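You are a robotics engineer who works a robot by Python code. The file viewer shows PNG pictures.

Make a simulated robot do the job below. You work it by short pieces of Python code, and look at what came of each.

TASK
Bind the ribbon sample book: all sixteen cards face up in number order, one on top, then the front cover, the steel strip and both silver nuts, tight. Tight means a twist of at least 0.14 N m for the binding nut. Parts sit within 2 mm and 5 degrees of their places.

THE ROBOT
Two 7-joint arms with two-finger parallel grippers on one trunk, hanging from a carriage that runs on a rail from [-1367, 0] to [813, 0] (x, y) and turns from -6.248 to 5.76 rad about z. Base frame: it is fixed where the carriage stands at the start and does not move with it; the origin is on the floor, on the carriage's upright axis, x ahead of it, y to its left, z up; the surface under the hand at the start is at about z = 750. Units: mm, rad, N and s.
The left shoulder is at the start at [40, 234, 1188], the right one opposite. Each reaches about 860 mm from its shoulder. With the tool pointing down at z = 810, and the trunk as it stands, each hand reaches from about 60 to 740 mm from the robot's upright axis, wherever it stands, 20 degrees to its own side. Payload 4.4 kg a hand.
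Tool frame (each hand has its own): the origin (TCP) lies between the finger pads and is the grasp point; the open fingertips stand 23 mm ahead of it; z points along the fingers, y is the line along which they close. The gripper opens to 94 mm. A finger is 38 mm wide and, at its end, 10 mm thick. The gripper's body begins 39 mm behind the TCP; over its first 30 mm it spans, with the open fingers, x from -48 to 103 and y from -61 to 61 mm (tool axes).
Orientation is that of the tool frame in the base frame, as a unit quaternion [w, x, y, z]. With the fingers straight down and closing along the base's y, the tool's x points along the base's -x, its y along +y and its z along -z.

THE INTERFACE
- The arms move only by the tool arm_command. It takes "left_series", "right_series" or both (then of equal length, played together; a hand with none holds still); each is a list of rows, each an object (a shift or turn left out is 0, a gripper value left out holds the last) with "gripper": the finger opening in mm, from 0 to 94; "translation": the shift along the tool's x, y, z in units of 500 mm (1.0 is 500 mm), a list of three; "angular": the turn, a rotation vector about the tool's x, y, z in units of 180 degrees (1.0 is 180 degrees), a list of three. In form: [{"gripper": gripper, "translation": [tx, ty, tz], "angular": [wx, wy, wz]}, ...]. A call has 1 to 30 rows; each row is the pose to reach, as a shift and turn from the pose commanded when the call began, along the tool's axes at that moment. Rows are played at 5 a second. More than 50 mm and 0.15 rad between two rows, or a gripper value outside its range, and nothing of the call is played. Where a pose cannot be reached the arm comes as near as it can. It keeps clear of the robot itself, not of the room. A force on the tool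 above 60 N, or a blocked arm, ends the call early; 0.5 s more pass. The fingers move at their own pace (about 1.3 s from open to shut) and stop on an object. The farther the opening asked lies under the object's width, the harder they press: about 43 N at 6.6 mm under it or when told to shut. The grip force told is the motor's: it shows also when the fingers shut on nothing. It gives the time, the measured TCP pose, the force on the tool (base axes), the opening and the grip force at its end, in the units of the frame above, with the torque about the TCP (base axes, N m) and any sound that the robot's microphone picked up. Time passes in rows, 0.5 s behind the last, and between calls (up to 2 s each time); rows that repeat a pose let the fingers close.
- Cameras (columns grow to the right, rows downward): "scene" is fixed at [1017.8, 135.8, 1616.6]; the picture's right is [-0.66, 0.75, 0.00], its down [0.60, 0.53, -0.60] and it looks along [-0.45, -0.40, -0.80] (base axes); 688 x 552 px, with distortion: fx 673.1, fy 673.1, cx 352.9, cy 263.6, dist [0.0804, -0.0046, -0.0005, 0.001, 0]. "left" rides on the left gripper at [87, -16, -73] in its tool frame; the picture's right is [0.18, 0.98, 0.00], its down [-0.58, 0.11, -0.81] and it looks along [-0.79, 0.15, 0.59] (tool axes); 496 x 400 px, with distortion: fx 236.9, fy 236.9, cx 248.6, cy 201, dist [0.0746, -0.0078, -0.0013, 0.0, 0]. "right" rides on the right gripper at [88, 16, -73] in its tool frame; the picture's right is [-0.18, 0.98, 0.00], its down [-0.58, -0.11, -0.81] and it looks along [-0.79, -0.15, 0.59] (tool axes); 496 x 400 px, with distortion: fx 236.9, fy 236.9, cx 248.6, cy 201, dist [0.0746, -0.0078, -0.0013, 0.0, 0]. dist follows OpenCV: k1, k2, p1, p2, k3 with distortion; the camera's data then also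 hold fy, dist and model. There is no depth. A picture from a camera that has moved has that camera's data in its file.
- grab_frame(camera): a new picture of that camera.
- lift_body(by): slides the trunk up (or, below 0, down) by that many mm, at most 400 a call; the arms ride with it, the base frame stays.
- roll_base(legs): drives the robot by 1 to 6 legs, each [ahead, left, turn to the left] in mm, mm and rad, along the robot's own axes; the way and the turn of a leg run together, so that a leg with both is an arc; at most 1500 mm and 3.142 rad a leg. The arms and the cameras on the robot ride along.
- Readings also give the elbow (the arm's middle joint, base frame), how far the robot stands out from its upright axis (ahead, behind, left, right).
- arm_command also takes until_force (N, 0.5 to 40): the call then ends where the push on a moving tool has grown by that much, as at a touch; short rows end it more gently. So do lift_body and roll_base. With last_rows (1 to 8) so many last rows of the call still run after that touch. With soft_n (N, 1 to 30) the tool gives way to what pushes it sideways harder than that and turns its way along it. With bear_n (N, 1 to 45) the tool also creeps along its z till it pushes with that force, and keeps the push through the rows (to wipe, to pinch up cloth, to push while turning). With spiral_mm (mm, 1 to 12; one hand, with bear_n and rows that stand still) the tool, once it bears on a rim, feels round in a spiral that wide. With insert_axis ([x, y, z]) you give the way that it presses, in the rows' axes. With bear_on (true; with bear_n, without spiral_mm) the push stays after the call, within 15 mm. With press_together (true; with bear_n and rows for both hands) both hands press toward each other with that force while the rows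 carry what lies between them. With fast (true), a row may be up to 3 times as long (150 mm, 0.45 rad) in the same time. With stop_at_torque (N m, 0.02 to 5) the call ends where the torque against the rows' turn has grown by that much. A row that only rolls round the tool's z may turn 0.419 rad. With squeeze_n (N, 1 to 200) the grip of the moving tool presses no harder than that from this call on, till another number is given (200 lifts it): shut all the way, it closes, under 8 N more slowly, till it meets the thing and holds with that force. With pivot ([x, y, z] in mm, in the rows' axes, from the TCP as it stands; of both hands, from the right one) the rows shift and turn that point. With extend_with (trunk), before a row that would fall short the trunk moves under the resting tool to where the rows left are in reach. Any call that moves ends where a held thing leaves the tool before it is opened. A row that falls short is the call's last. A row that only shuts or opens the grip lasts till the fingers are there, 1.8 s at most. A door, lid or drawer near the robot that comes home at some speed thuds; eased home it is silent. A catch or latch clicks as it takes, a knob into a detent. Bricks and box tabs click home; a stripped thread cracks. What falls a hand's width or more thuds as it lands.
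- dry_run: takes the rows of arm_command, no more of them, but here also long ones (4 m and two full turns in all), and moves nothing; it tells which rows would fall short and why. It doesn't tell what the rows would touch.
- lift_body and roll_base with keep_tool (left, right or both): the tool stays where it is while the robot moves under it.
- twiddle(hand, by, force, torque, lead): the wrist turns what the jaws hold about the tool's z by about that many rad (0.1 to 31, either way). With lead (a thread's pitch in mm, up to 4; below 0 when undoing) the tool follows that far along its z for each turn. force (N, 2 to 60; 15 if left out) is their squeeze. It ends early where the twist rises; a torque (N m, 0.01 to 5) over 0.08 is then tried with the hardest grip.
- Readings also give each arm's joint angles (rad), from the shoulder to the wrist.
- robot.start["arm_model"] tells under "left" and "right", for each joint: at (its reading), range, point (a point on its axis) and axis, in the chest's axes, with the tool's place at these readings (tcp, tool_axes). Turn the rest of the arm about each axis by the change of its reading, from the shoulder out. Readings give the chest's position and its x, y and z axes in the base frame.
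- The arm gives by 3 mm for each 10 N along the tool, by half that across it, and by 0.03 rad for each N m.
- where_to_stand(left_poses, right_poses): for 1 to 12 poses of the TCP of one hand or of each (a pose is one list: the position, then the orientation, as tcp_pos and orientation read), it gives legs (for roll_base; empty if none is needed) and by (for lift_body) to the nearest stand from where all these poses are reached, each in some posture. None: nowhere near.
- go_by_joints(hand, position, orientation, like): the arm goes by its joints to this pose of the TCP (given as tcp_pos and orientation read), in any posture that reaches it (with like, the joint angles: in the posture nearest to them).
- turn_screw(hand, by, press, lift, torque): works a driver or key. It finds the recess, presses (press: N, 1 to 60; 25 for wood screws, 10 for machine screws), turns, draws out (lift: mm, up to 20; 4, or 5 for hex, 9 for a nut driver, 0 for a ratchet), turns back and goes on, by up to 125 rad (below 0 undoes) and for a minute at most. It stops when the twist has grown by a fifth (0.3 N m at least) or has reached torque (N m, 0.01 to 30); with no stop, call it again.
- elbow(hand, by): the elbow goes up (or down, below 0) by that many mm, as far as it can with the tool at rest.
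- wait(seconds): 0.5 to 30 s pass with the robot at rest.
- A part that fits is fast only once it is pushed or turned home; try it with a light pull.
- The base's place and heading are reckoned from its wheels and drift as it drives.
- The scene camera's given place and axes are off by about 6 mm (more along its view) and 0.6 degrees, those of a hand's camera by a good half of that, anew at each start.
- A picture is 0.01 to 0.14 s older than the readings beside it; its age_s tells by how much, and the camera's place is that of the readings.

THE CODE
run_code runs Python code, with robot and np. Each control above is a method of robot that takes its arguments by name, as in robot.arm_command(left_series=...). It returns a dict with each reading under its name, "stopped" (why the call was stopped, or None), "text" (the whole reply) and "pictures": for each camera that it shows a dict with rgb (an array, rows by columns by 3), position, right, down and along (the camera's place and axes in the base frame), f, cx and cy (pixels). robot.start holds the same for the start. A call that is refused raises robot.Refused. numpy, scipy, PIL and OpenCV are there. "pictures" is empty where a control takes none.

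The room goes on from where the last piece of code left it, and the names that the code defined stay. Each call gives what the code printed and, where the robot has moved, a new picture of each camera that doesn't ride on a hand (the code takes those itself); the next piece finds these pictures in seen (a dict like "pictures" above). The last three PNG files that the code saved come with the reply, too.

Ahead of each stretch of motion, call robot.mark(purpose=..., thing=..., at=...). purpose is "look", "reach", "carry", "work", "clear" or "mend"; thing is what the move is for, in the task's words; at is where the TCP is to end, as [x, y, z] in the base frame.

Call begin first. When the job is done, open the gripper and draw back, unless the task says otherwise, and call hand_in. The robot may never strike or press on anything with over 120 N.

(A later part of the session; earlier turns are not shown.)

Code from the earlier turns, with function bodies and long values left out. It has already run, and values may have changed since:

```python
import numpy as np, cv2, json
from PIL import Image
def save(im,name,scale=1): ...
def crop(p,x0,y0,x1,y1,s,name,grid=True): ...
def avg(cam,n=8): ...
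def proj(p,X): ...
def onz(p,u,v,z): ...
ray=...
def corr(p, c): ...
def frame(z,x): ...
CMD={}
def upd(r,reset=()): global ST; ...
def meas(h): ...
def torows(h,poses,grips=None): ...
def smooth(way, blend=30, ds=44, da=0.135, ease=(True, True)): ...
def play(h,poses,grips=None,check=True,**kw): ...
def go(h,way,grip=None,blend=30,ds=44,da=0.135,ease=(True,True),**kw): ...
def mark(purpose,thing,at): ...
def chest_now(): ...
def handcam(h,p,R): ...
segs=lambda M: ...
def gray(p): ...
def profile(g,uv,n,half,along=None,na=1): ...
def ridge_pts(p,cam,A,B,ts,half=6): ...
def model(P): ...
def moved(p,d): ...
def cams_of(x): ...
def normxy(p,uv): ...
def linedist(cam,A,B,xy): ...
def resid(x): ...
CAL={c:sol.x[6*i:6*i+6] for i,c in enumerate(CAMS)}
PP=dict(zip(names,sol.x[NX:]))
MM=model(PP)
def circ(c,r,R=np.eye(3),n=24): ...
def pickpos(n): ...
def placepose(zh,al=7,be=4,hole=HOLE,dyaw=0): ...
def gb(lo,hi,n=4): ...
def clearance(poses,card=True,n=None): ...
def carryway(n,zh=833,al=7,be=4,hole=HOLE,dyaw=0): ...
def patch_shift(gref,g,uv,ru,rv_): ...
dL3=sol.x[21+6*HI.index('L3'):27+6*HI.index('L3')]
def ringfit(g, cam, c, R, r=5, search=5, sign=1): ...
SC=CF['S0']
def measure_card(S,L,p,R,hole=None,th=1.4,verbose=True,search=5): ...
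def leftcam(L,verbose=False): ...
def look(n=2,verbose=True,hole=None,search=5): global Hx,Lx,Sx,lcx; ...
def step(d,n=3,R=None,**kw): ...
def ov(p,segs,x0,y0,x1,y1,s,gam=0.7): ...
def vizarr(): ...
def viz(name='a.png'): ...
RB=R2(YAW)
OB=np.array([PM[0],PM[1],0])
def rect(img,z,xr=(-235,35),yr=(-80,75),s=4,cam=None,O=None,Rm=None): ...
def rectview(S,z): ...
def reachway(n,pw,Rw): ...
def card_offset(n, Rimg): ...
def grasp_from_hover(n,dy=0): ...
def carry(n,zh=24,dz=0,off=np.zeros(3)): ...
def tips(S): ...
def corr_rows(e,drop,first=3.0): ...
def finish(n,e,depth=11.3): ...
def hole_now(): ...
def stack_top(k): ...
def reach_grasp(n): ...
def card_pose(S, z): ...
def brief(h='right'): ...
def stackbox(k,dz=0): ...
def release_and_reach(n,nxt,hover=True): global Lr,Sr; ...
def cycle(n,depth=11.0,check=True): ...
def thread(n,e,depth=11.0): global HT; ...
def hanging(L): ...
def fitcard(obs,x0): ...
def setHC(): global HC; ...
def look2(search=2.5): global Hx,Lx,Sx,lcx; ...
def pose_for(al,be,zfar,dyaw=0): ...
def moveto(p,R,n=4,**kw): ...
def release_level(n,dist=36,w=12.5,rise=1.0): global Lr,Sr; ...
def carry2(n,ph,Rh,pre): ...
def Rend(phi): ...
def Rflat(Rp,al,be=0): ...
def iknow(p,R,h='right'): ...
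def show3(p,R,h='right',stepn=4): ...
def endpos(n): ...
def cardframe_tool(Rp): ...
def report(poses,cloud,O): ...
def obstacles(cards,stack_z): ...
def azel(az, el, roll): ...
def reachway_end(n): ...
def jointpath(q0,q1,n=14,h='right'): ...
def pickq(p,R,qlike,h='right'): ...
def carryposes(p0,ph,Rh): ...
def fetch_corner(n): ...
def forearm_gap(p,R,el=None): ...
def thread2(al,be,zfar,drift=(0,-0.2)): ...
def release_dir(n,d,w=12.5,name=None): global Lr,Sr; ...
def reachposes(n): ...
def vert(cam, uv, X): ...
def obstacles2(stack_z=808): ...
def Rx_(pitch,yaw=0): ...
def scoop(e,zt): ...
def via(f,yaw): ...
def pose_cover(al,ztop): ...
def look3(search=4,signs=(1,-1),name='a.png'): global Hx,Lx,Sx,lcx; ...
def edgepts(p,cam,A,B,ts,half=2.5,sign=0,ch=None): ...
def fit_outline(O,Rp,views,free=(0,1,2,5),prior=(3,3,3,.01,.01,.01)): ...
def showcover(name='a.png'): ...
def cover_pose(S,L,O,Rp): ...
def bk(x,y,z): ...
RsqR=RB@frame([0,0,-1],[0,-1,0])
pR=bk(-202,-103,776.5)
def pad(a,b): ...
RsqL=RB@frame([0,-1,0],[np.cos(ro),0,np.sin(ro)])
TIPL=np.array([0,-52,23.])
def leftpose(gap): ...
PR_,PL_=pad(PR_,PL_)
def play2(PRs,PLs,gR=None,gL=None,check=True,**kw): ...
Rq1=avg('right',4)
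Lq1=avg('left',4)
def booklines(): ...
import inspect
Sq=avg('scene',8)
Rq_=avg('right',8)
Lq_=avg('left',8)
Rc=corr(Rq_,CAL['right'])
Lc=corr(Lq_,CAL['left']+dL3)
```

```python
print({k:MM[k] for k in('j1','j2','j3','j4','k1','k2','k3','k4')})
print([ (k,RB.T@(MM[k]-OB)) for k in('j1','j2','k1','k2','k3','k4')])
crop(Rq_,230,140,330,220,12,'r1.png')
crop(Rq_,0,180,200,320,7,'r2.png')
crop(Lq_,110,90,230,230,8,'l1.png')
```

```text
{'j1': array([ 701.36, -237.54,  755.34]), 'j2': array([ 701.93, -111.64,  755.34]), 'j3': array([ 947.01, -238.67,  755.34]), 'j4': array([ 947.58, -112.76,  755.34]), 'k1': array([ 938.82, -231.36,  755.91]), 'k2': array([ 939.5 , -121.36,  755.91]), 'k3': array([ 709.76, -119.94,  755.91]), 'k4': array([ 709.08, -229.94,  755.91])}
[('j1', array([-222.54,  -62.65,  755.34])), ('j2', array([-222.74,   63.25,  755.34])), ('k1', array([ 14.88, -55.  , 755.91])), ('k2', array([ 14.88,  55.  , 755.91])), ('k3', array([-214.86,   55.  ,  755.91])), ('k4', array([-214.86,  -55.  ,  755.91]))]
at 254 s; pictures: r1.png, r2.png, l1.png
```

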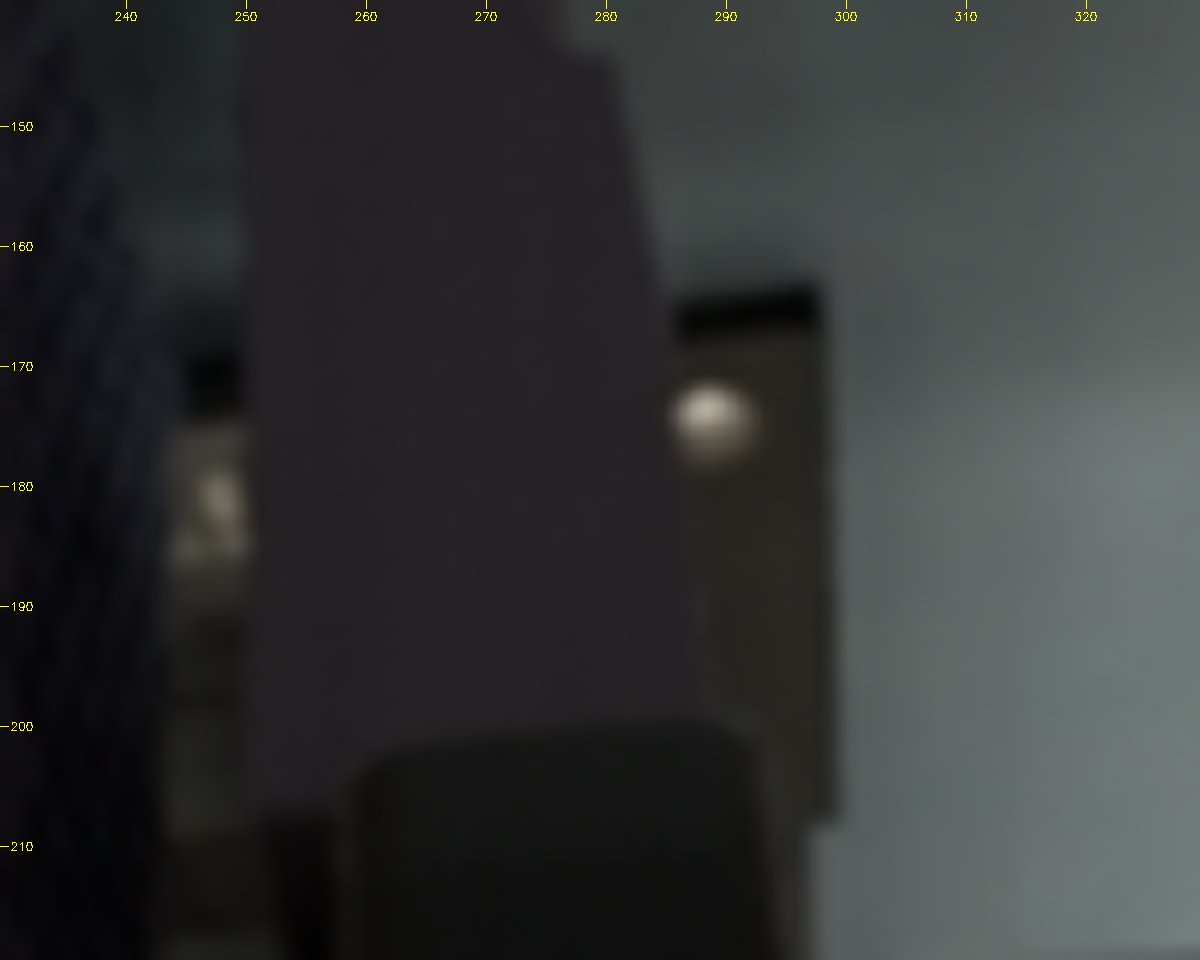

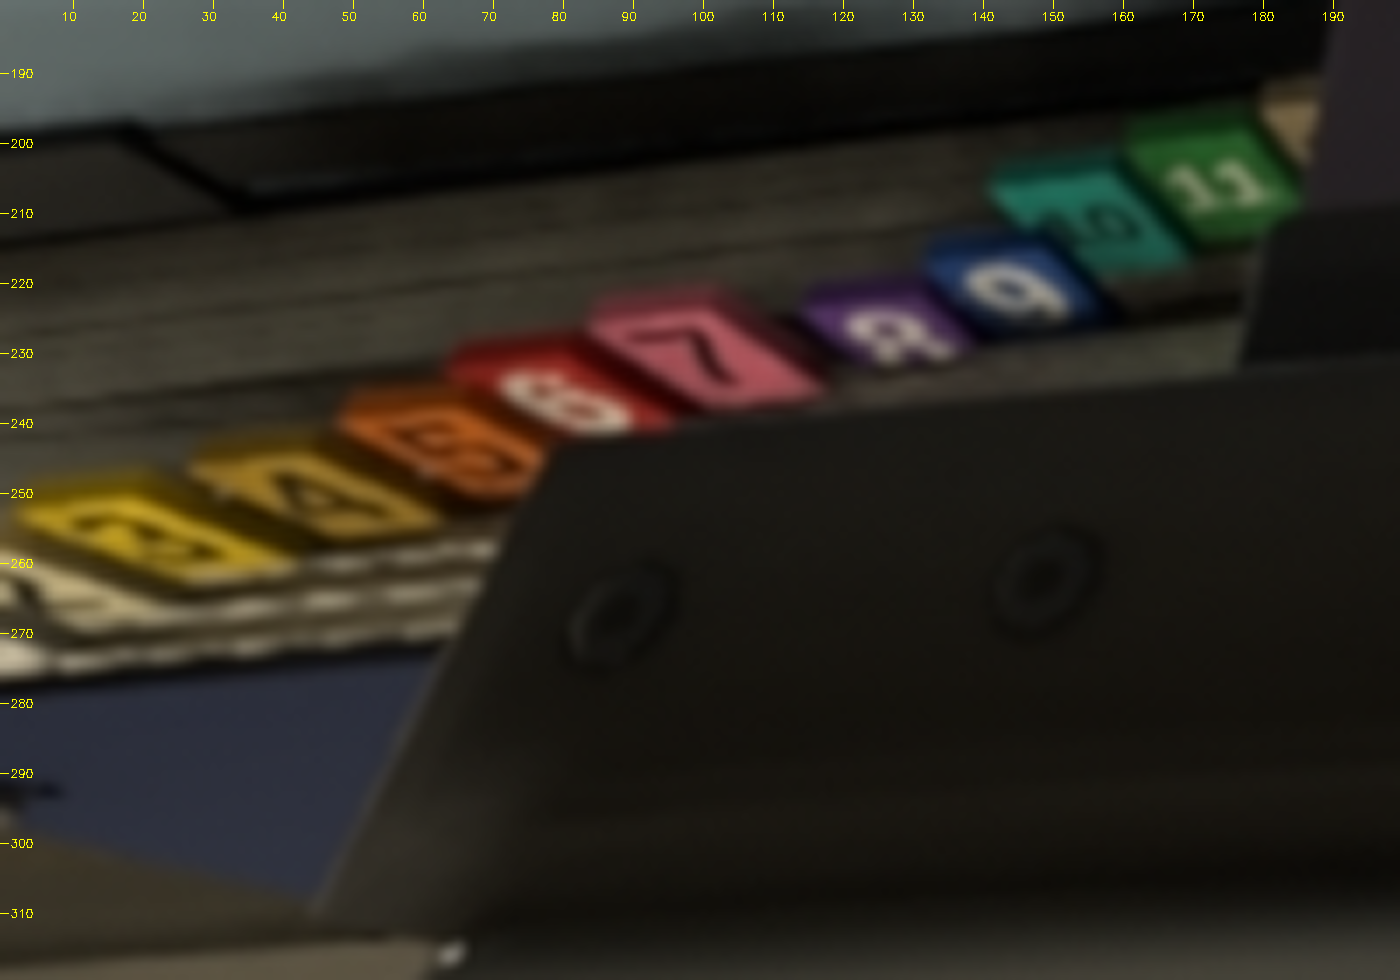

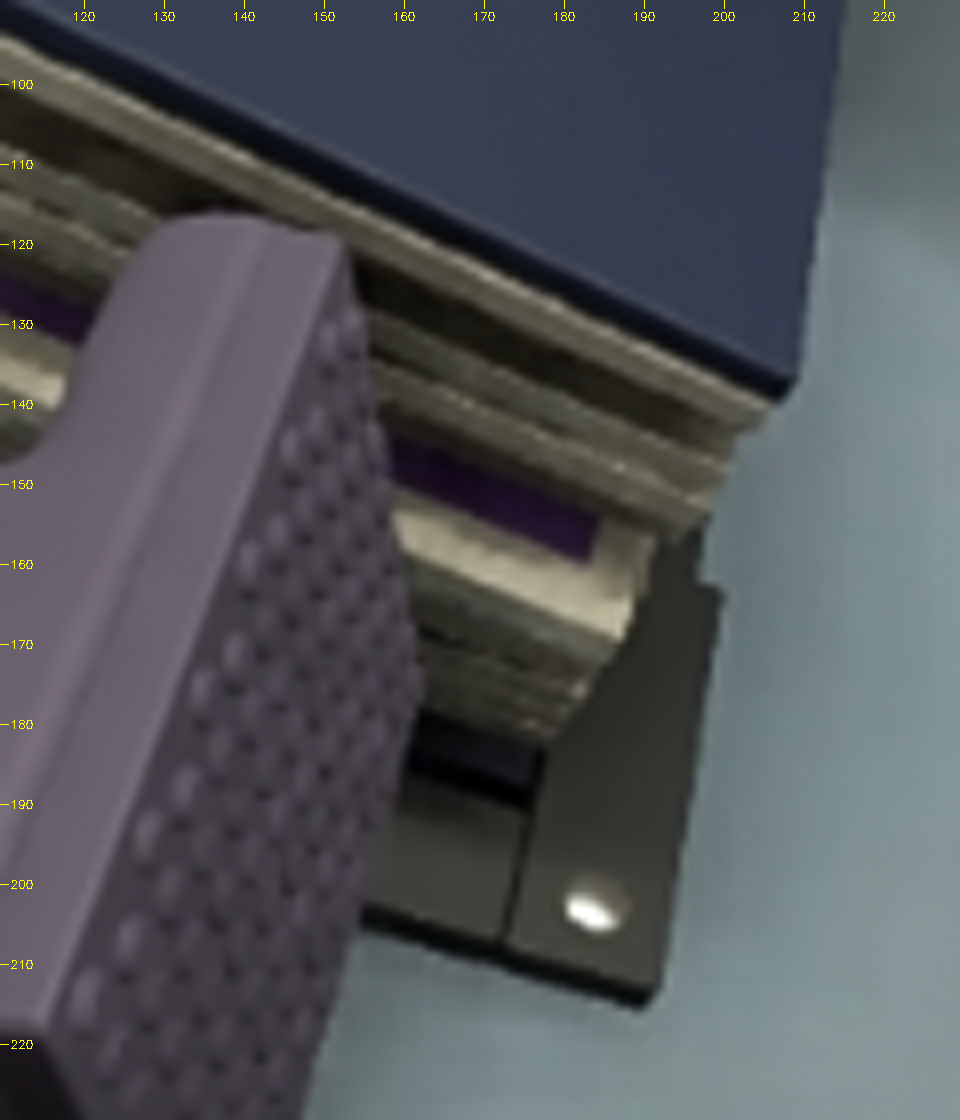

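```python
from scipy.optimize import least_squares
def linedist(cam,A,B,uv):
    r=ray(cam,*uv) if False else None
    P=proj(cam,np.linspace(A,B,400));d=np.linalg.norm(P-uv,axis=1);i=int(np.clip(d.argmin(),1,398));t=P[i+1]-P[i-1];t/=np.linalg.norm(t)
    return np.cross(t,np.array(uv)-P[i])
def shifted(c,d): q=dict(c);q['position']=np.array(c['position'])+d;return q
def fR(d):
    c=shifted(Rc,d);r=list(proj(c,np.array([MM['j1']]))[0]-[289,175])
    for uv in[(2,279),(58,273.5)]: r.append(0.5*linedist(c,bk(-215,-55,809.7),bk(0,-55,809.7),uv))
    for uv in[(40,210.5),(150,198.5)]: r.append(0*linedist(c,bk(-215,-55,755.9),bk(0,-55,755.9),uv))
    return np.r_[r,d/3*0.3]
s=least_squares(fR,np.zeros(3));print('right off',s.x,s.fun);dR_=s.x
def fL(d):
    c=shifted(Lc,d);r=list(proj(c,np.array([MM['j2']]))[0]-[184,202.3])
    r+=list(proj(c,np.array([bk(-215,55,809.7)]))[0]-[209,136.5])
    r+=list(proj(c,np.array([bk(-215,55,755.9)]))[0]-[176,186.5])
    return np.r_[r,d/3*0.3]
s=least_squares(fL,np.zeros(3));print('left off',s.x,s.fun);dL_=s.x
# scene check of fingers
S=dict(SC,rgb=Sq['rgb'])
pL_,RL_=meas('left');pR_,RR_=meas('right')
def fingerbox(p,R,w,sgn):
    y0=sgn*w/2;y1=sgn*(w/2+10)
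    pts=lambda z:[p+R@[x,y,z] for x,y in[(-19,y0),(19,y0),(19,y1),(-19,y1),(-19,y0)]]
    return [pts(23),pts(-2)]+[[a,b] for a,b in zip(pts(23),pts(-2))]
sg=fingerbox(pL_+dL_,RL_,94,1)+fingerbox(pL_+dL_,RL_,94,-1)+fingerbox(pR_+dR_,RR_,8.8,1)+fingerbox(pR_+dR_,RR_,8.8,-1)+booklines()
Image.fromarray(ov(S,sg,230,310,440,460,6)).save('s.png')
Image.fromarray(ov(shifted(Rc,dR_),booklines()+fingerbox(pR_+dR_,RR_,8.8,1)+fingerbox(pR_+dR_,RR_,8.8,-1),0,80,330,330,4)).save('r.png')
Image.fromarray(ov(shifted(Lc,dL_),[[bk(-215,y,z),bk(-100,y,z)] for y,z in[(55,809.7),(55,755.9),(-55,809.7)]]+[[bk(-215,-55,809.7),bk(-215,55,809.7),bk(-215,55,755.9)]]+fingerbox(pL_+dL_,RL_,94,-1),0,0,260,260,5)).save('l.png')
```

```text
right off [ 2.53  2.72 -0.58] [-0.01  0.06 -0.23  0.13 -0.   -0.    0.25  0.27 -0.06]
left off [3.33 2.87 0.3 ] [ 0.57 -0.91 -0.51 -0.49  0.06  1.56  0.33  0.29  0.03]
at 254 s; pictures: s.png, r.png, l.png
```

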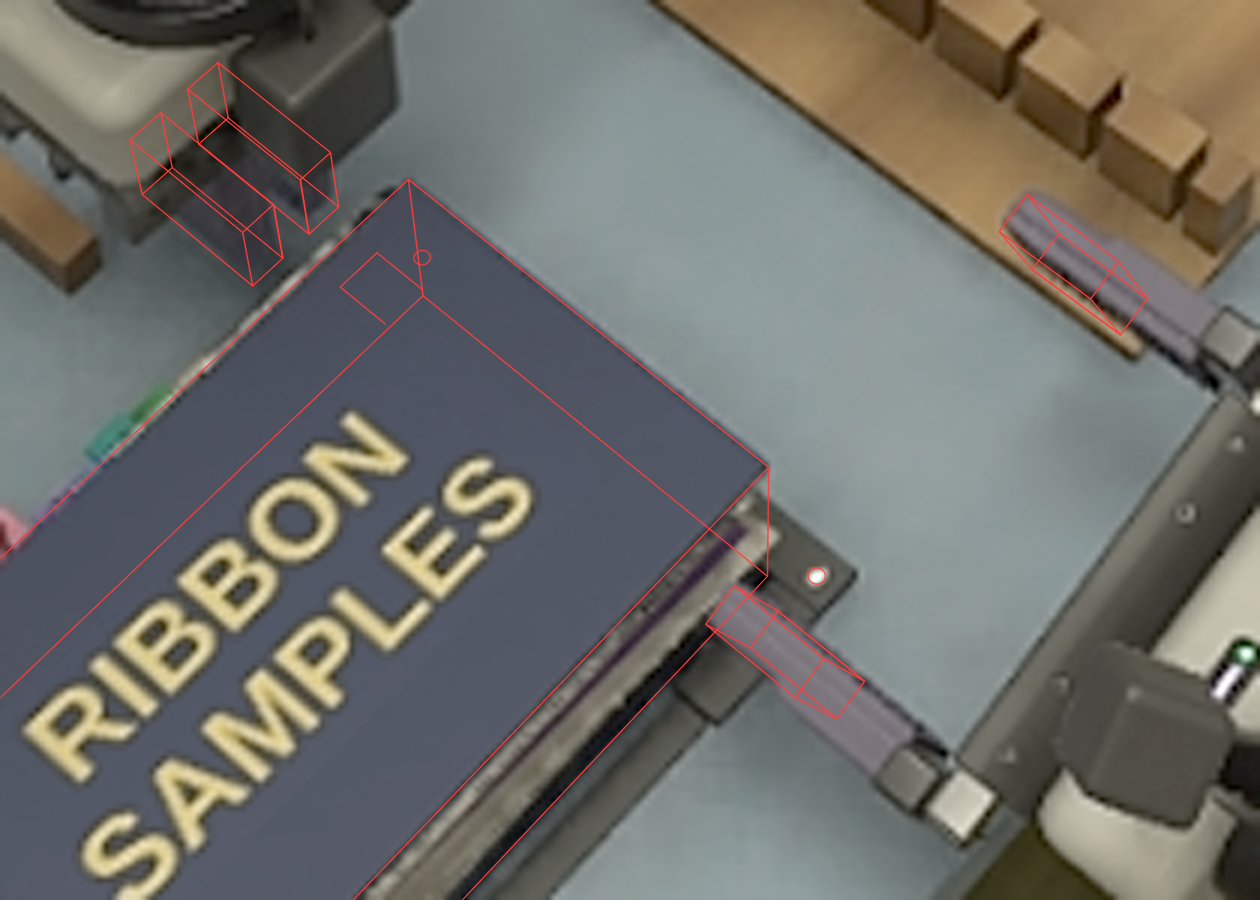

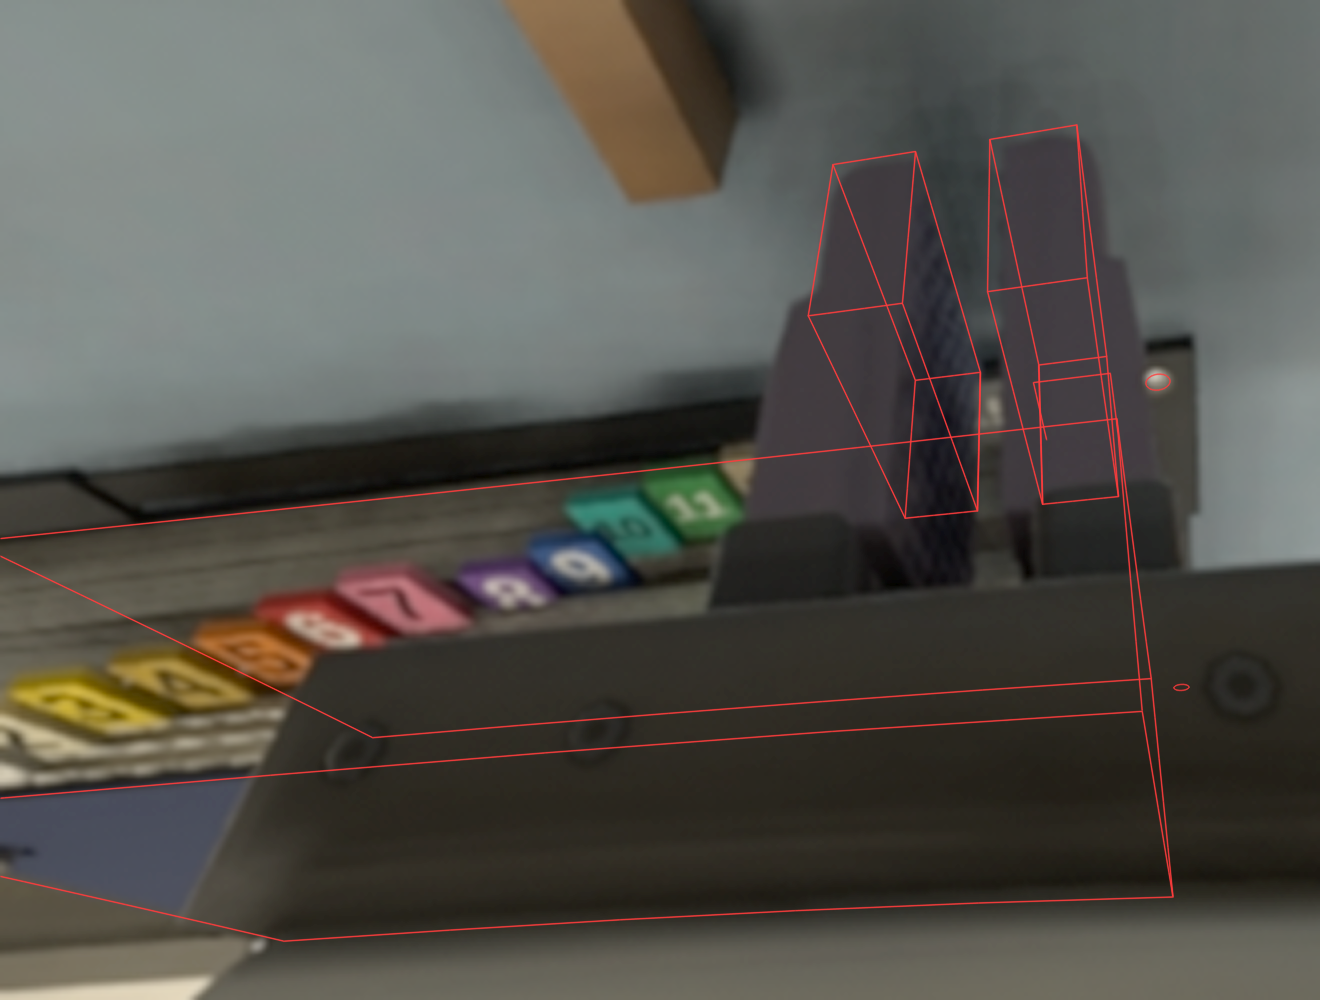

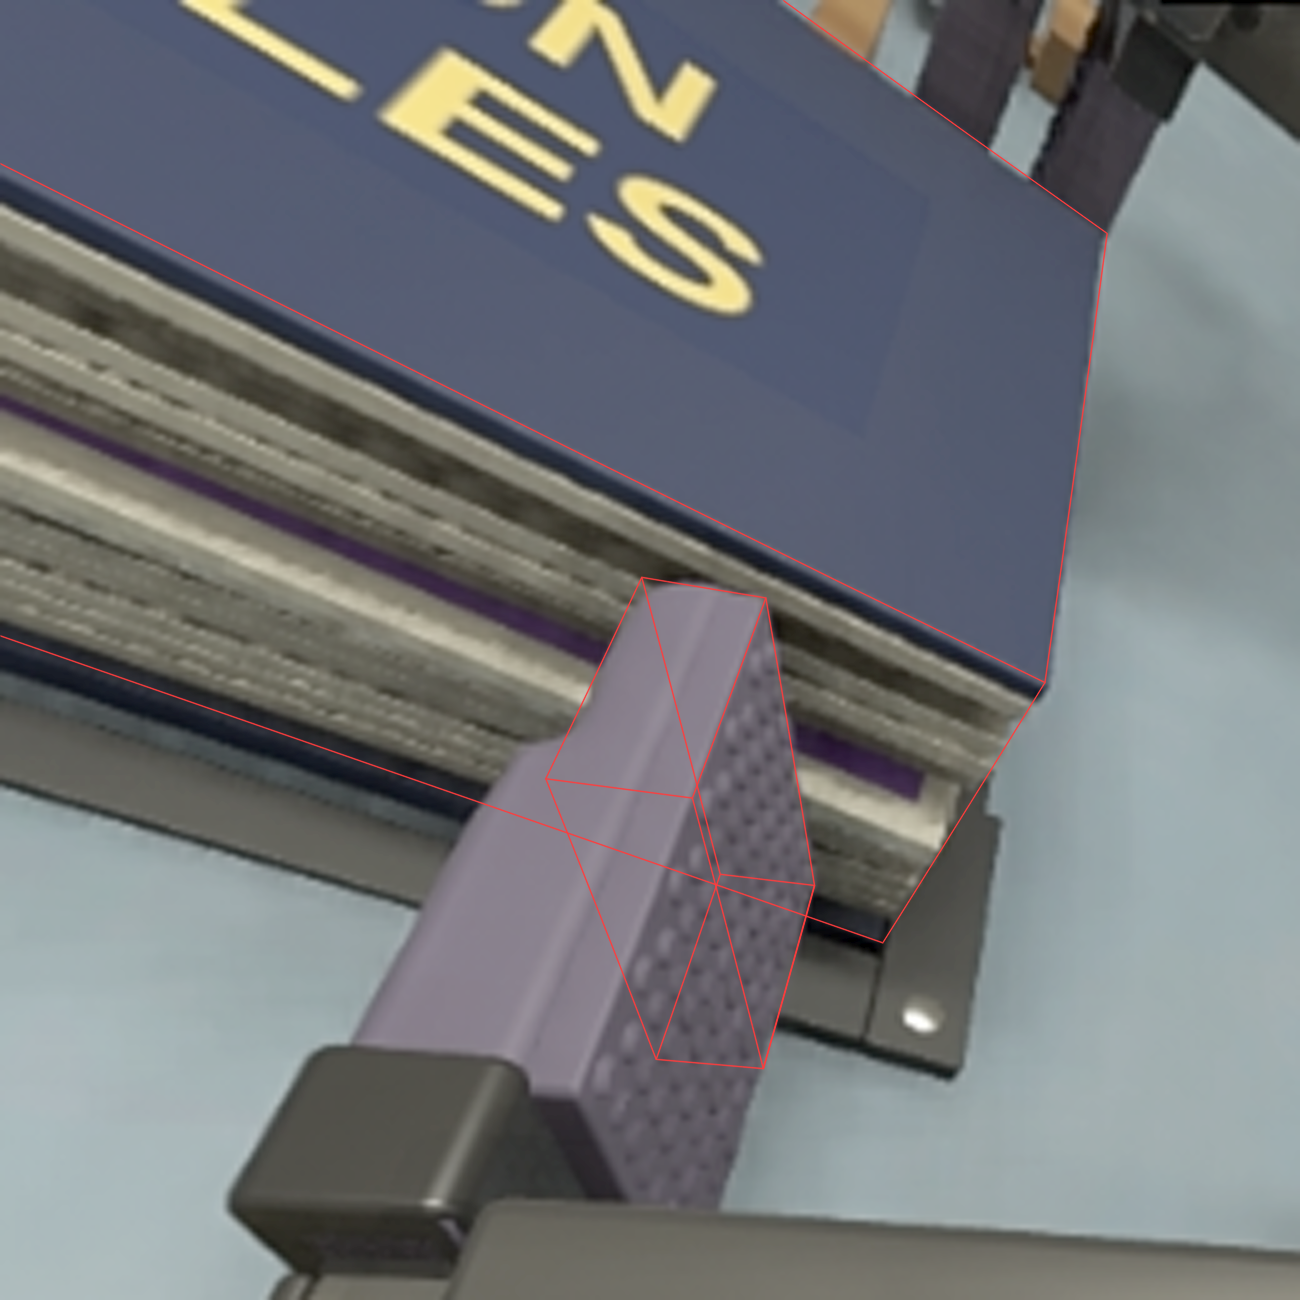

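```python
offR=meas('right')[0]+dR_-CMD['right'][0];offL=meas('left')[0]+dL_-CMD['left'][0];print(offR,offL)
tL=leftpose(0.0)-np.array([0,offL[1],offL[2]])
pR0=CMD['right'][0];pL0=CMD['left'][0]
r1=bk(-202,-100,776.6)-offR;r2=bk(-202,-89.0,776.6)-offR
fl=[0.15,0.45,0.72,0.9,1,1,1,1,1,1]
PL_=[(pL0+(tL-pL0)*f,RsqL) for f in fl]
PR_=[(pR0+(r1-pR0)*f,RsqR) for f in(0.15,0.5,0.85,1)]+[(r1+(r2-r1)*f,RsqR) for f in(0.2,0.45,0.7,0.88,1,1)]
mark('work','cards',r2)
r=play2(PR_,PL_,until_force=7)
brief('right');brief('left');print(r['text'][:400])
Rq2=avg('right',6);Lq2=avg('left',6)
crop(Rq2,0,100,330,340,4,'r.png');crop(Lq2,0,0,260,260,5,'l.png')
```

```text
[1.28 1.54 1.22] [2.5  1.56 2.62]
t=256.3 stop=None p=[ 718.7 -269.   775.8] err=[-1.75 -3.44  0.42] w=8.8 gf=0.1 F=[1.3, -4.8, 1.1] T=[-0.09, -0.01, 0.04] el=[581.8, -487.0, 1140.3] 
t=256.3 stop=None p=[683.5 -97.2 811.3] err=[-1.05  1.14  0.14] w=93.8 gf=0.1 F=[-0.6, 3.3, 1.7] T=[0.1, -0.05, 0.1] el=[525.4, 237.5, 1036.8] 
clock: 256.3
left_tcp_pos: [683.5, -97.2, 811.3]
left_orientation: [0.585, 0.586, -0.396, 0.397]
left_wrist_force: [-0.6, 3.3, 1.7]
left_wrist_torque: [0.1, -0.05, 0.1]
left_gripper_width: 93.8
left_gripper_force: 0.1
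left_joint angles: [-0.04, 0.077, -0.864, 0.981, 2.21, -0.948, 1.073]
left_elbow: [525.4, 237.5, 1036.8]
right_tcp_pos: [718.7, -269.0, 775.8]
right_orientation: [0.0, -0.705, 0.709,
at 256 s; pictures: scene, r.png, l.png
```

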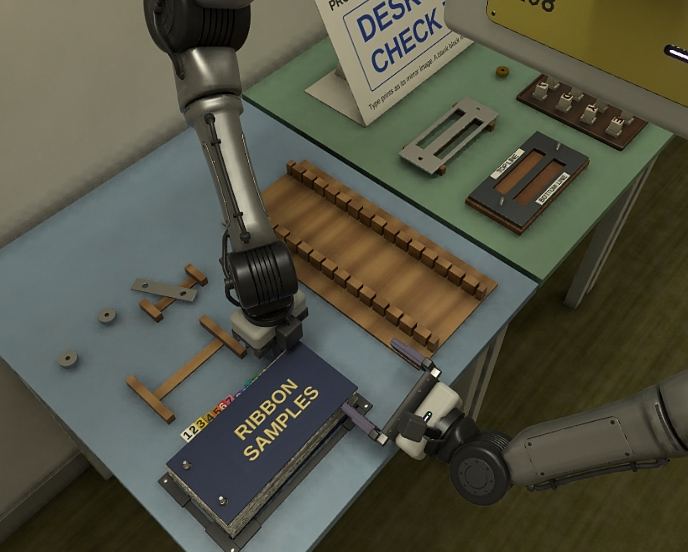

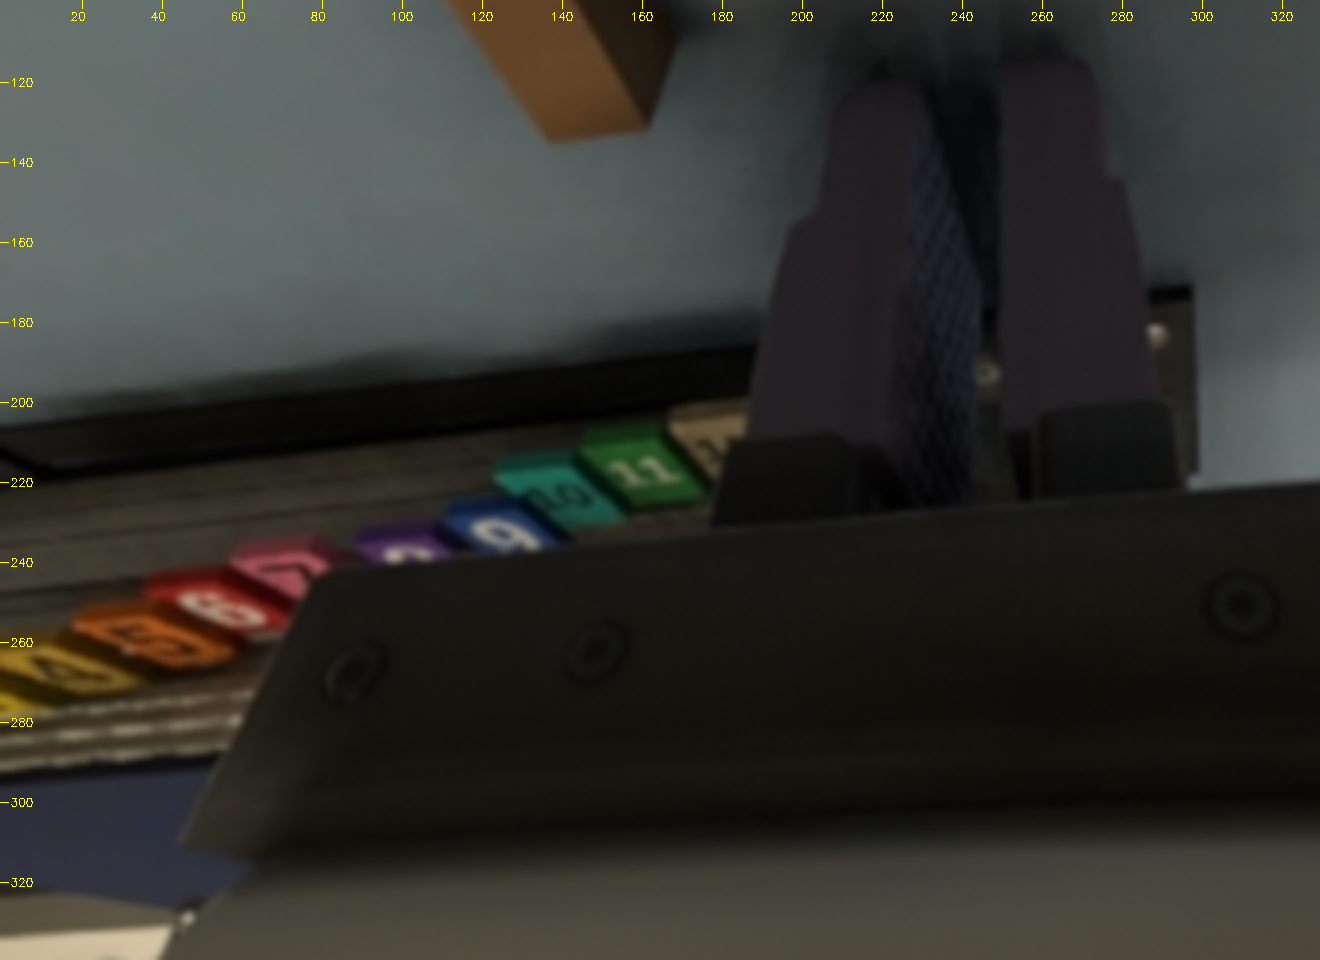

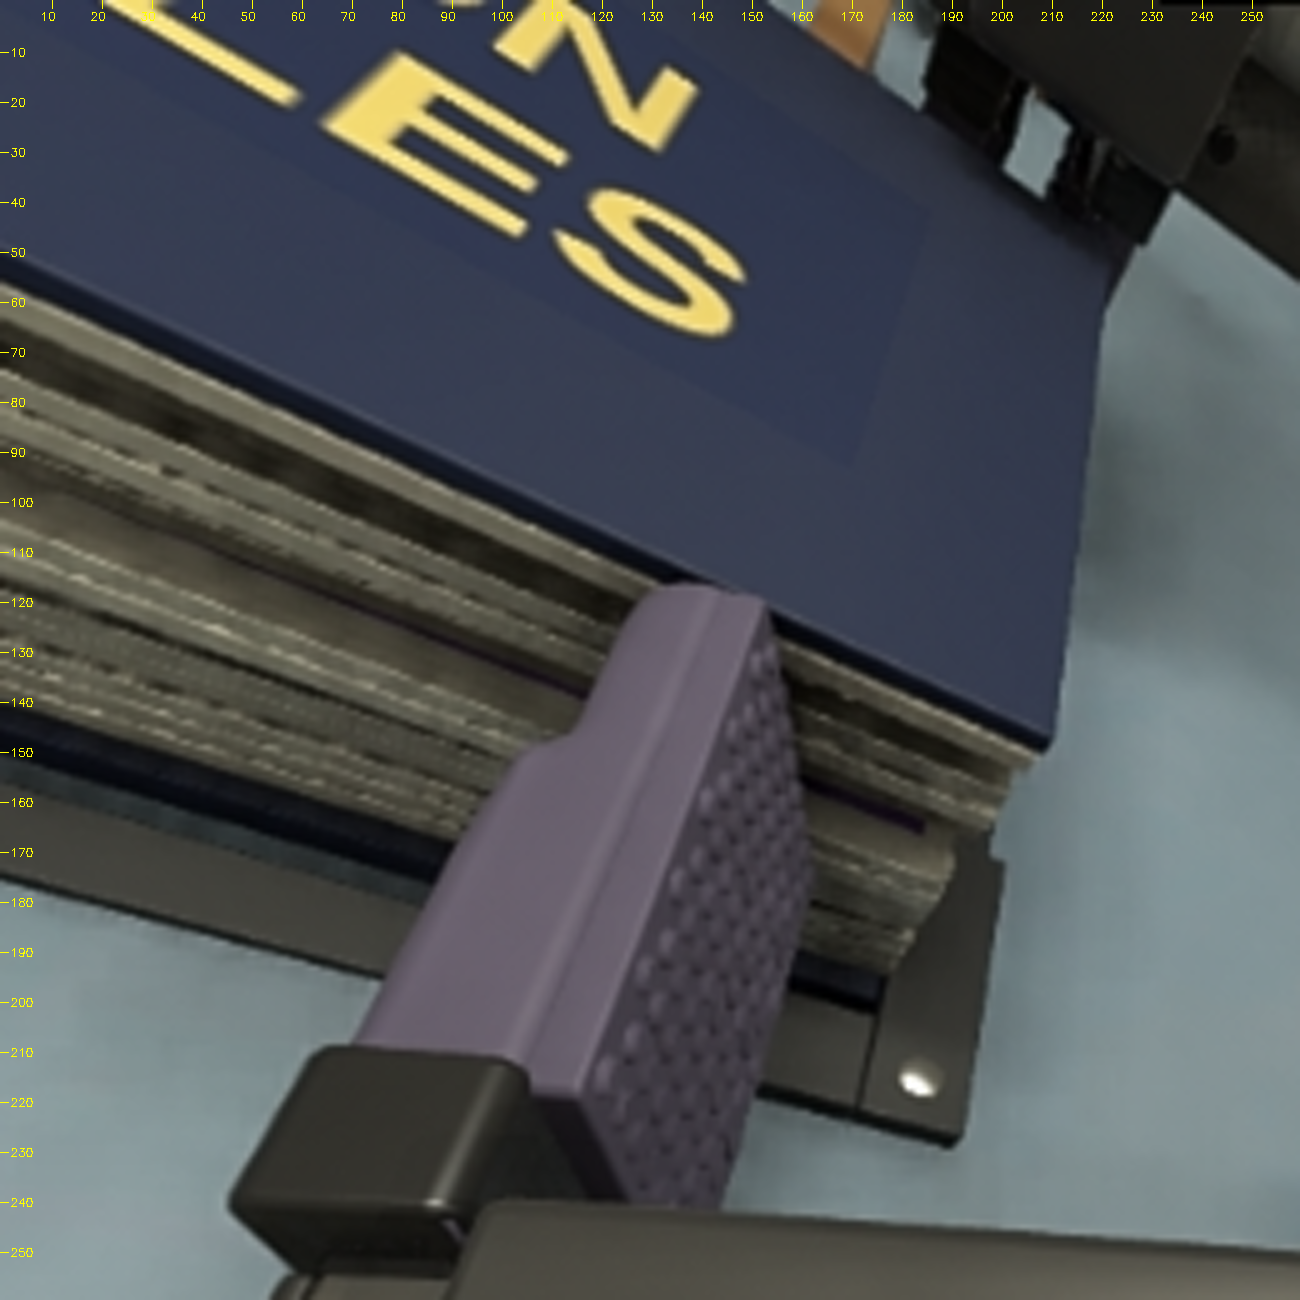

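```python
Rc=corr(Rq2,CAL['right']);Lc=corr(Lq2,CAL['left']+dL3)
def enh(p,x0,y0,x1,y1,s,name,gam=0.55):
    q=np.clip(255*(p['rgb']/255.)**gam,0,255).astype(np.uint8);crop(q,x0,y0,x1,y1,s,name)
enh(Lq2,150,130,220,235,12,'l.png');enh(Rq2,225,160,305,225,14,'r.png')
enh(Rq2,0,180,200,340,6,'r2.png')
```

```text
at 256 s; pictures: l.png, r.png, r2.png
```

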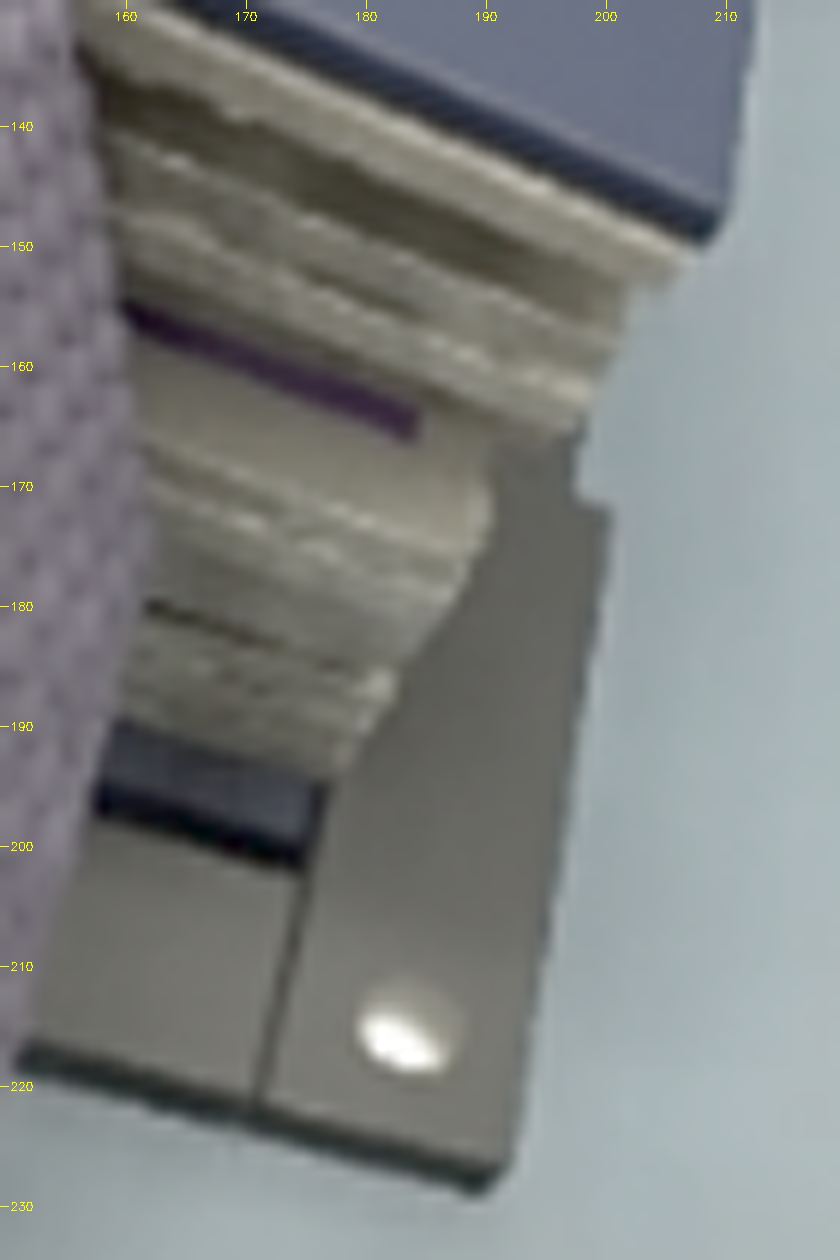

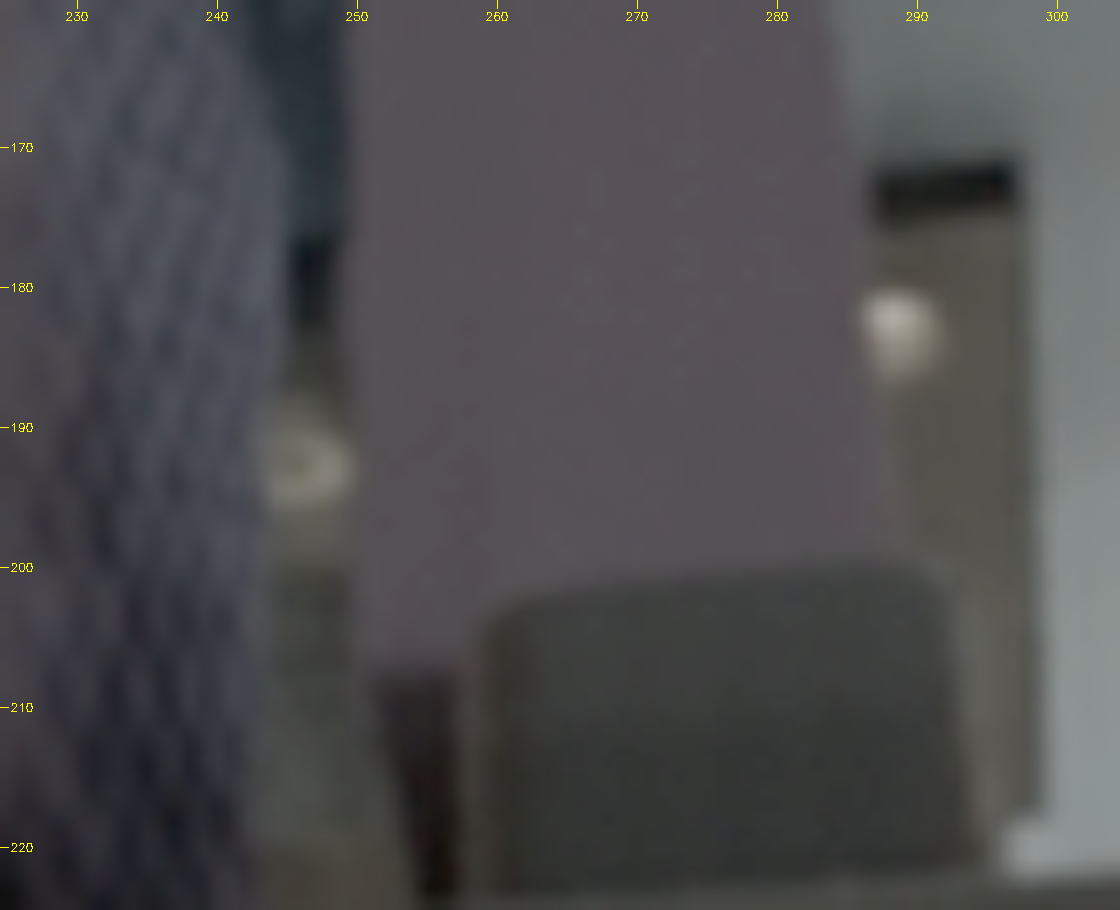

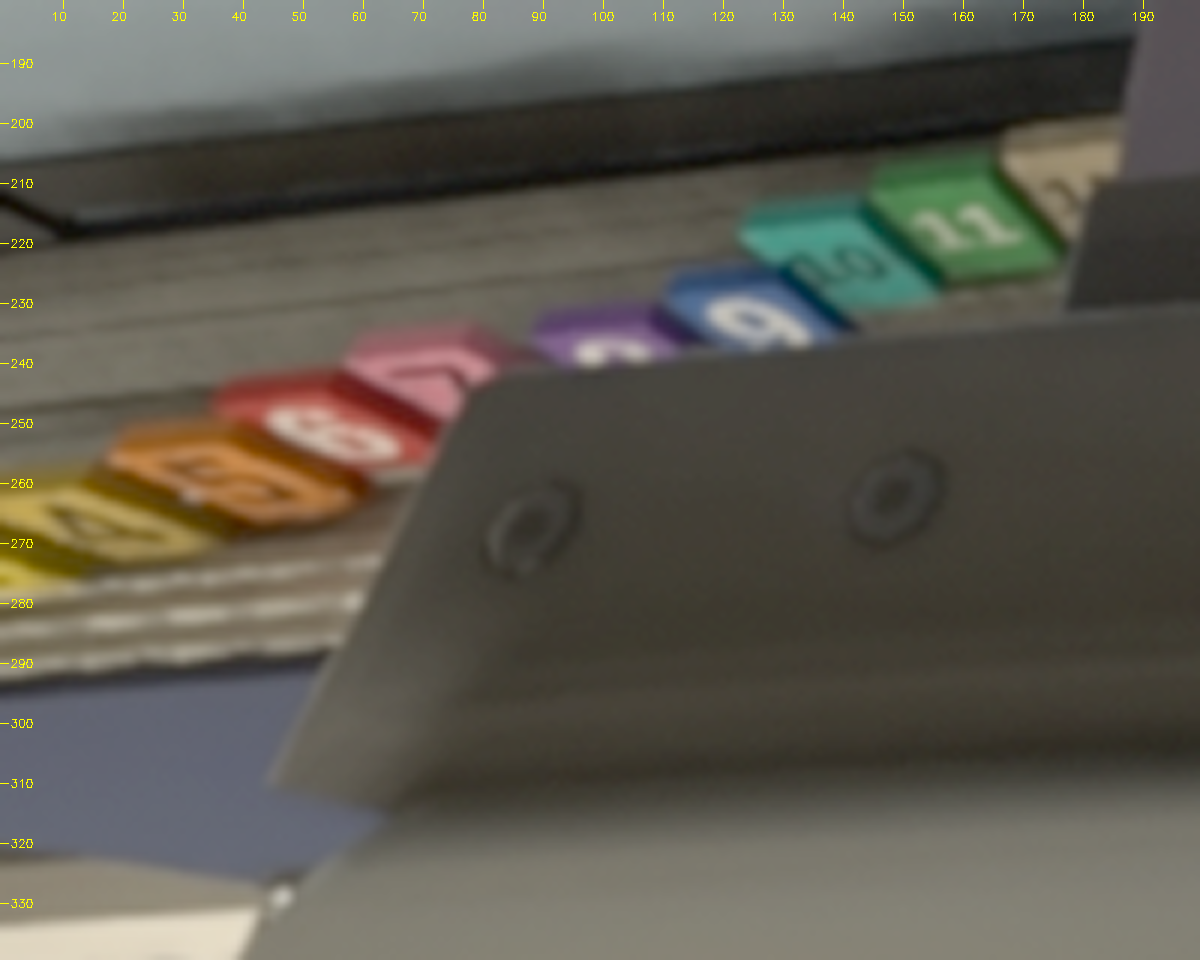

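```python
# jig corner in the model from the earlier registered picture
Lc1=shifted(corr(Lq_,CAL['left']+dL3),dL_)
ref={'j2':MM['j2'],'jc':onz(Lc1,(192.3,212.3),755.3) if False else None}
def regL(L,uvj2,uvk3,z0):
    c0=corr(L,CAL['left']+dL3)
    def f(d):
        c=shifted(c0,d)
        return np.r_[proj(c,np.array([MM['j2']]))[0]-uvj2,(d[2]-z0)*2]
    s=least_squares(f,np.zeros(3));return shifted(c0,s.x),s.x
def regR(R_,uvj1,z0):
    c0=corr(R_,CAL['right'])
    def f(d):
        c=shifted(c0,d)
        return np.r_[proj(c,np.array([MM['j1']]))[0]-uvj1,(d[2]-z0)*2]
    s=least_squares(f,np.zeros(3));return shifted(c0,s.x),s.x
Lc2,dL2_=regL(Lq2,(183.6,214.8),None,1.5);Rc2,dR2_=regR(Rq2,(288.7,183.3),0.3)
print(dL2_,dR2_)
print('right true',RB.T@(meas('right')[0]+dR2_-OB),' left tip',RB.T@(meas('left')[0]+dL2_+meas('left')[1]@TIPL-OB))
def zt(n): return 755.9+(17-n)*(809.7-2.8-755.9)/16 if n>0 else 809.7
def bookxy(c,uv,z): return (RB.T@(onz(c,*uv,z)-OB))[:2] if len(inspect.signature(onz).parameters)==4 else (RB.T@(onz(c,uv,z)-OB))[:2]
for nm,uv,z in[('cover',(210,147),809.7),('c1',(207,150.5),zt(1)),('c8',(190.3,173.7),zt(8)),('c9',(188.3,177.7),zt(9)),('16 bottom',(178,194.7),755.9),('back cover',(175.5,200),755.9)]:
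    print(nm,bookxy(Lc2,uv,z))
for n,uv in[(12,(176,203.7)),(11,(154,211)),(10,(133,217.5)),(9,(120,229)),(8,(98,235)),(7,(68,239)),(6,(45,246.5)),(5,(27,255))]:
    print(n,bookxy(Rc2,uv,zt(n)))
Rc1=shifted(corr(Rq_,CAL['right']),dR_)
for n,uv in[(11,(169,199.7)),(10,(150,205)),(9,(139,216.3)),(8,(122,222.7)),(7,(92,225)),(6,(73,232)),(5,(57,239)),(4,(35,246)),(3,(12,252))]:
    print('before',n,bookxy(Rc1,uv,zt(n)))
```

```text
[1.28 0.59 1.5 ] [2.82 0.67 0.3 ]
right true [-202.19  -93.32  776.1 ]  left tip [-191.51   55.58  793.49]
cover [-215.59   54.6 ]
c1 [-215.21   54.78]
c8 [-214.61   53.74]
c9 [-214.7    54.38]
16 bottom [-216.36   49.58]
back cover [-215.54   54.37]
12 [-157.43  -75.21]
11 [-144.52  -74.61]
10 [-132.74  -74.72]
9 [-122.1  -68.9]
8 [-110.21  -69.68]
7 [-96.52 -73.57]
6 [-84.   -73.11]
5 [-73.07 -71.05]
before 11 [-146.37  -74.83]
before 10 [-134.9   -75.56]
before 9 [-124.67  -69.08]
before 8 [-113.65  -68.39]
before 7 [-98.62 -73.83]
before 6 [-86.74 -72.91]
before 5 [-76.7  -71.69]
before 4 [-63.47 -71.19]
before 3 [-51.36 -72.11]
at 256 s; pictures: none, as the robot has not moved
```

```python
mark('work','cards',CMD['right'][0]+RB@[0,5,0])
r=step(RB@[0,5,0],4,until_force=10)
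brief('right');brief('left')
Rq3=avg('right',6);Lq3=avg('left',6)
enh(Lq3,150,130,220,235,12,'l.png');enh(Rq3,225,160,305,225,14,'r.png');enh(Rq3,0,180,200,340,6,'r2.png')
```

```text
t=257.5 stop=None p=[ 719.4 -266.   775.7] err=[-1.08 -5.44  0.32] w=8.7 gf=0.6 F=[-0.6, -5.8, 0.0] T=[-0.06, 0.07, 0.05] el=[587.1, -482.7, 1140.0] 
t=257.5 stop=None p=[683.5 -97.7 811.3] err=[-1.05  0.64  0.14] w=93.9 gf=0.1 F=[0.3, 2.9, 0.6] T=[0.06, -0.03, 0.09] el=[526.7, 241.1, 1038.8]
at 258 s; pictures: scene, l.png, r.png, r2.png
```

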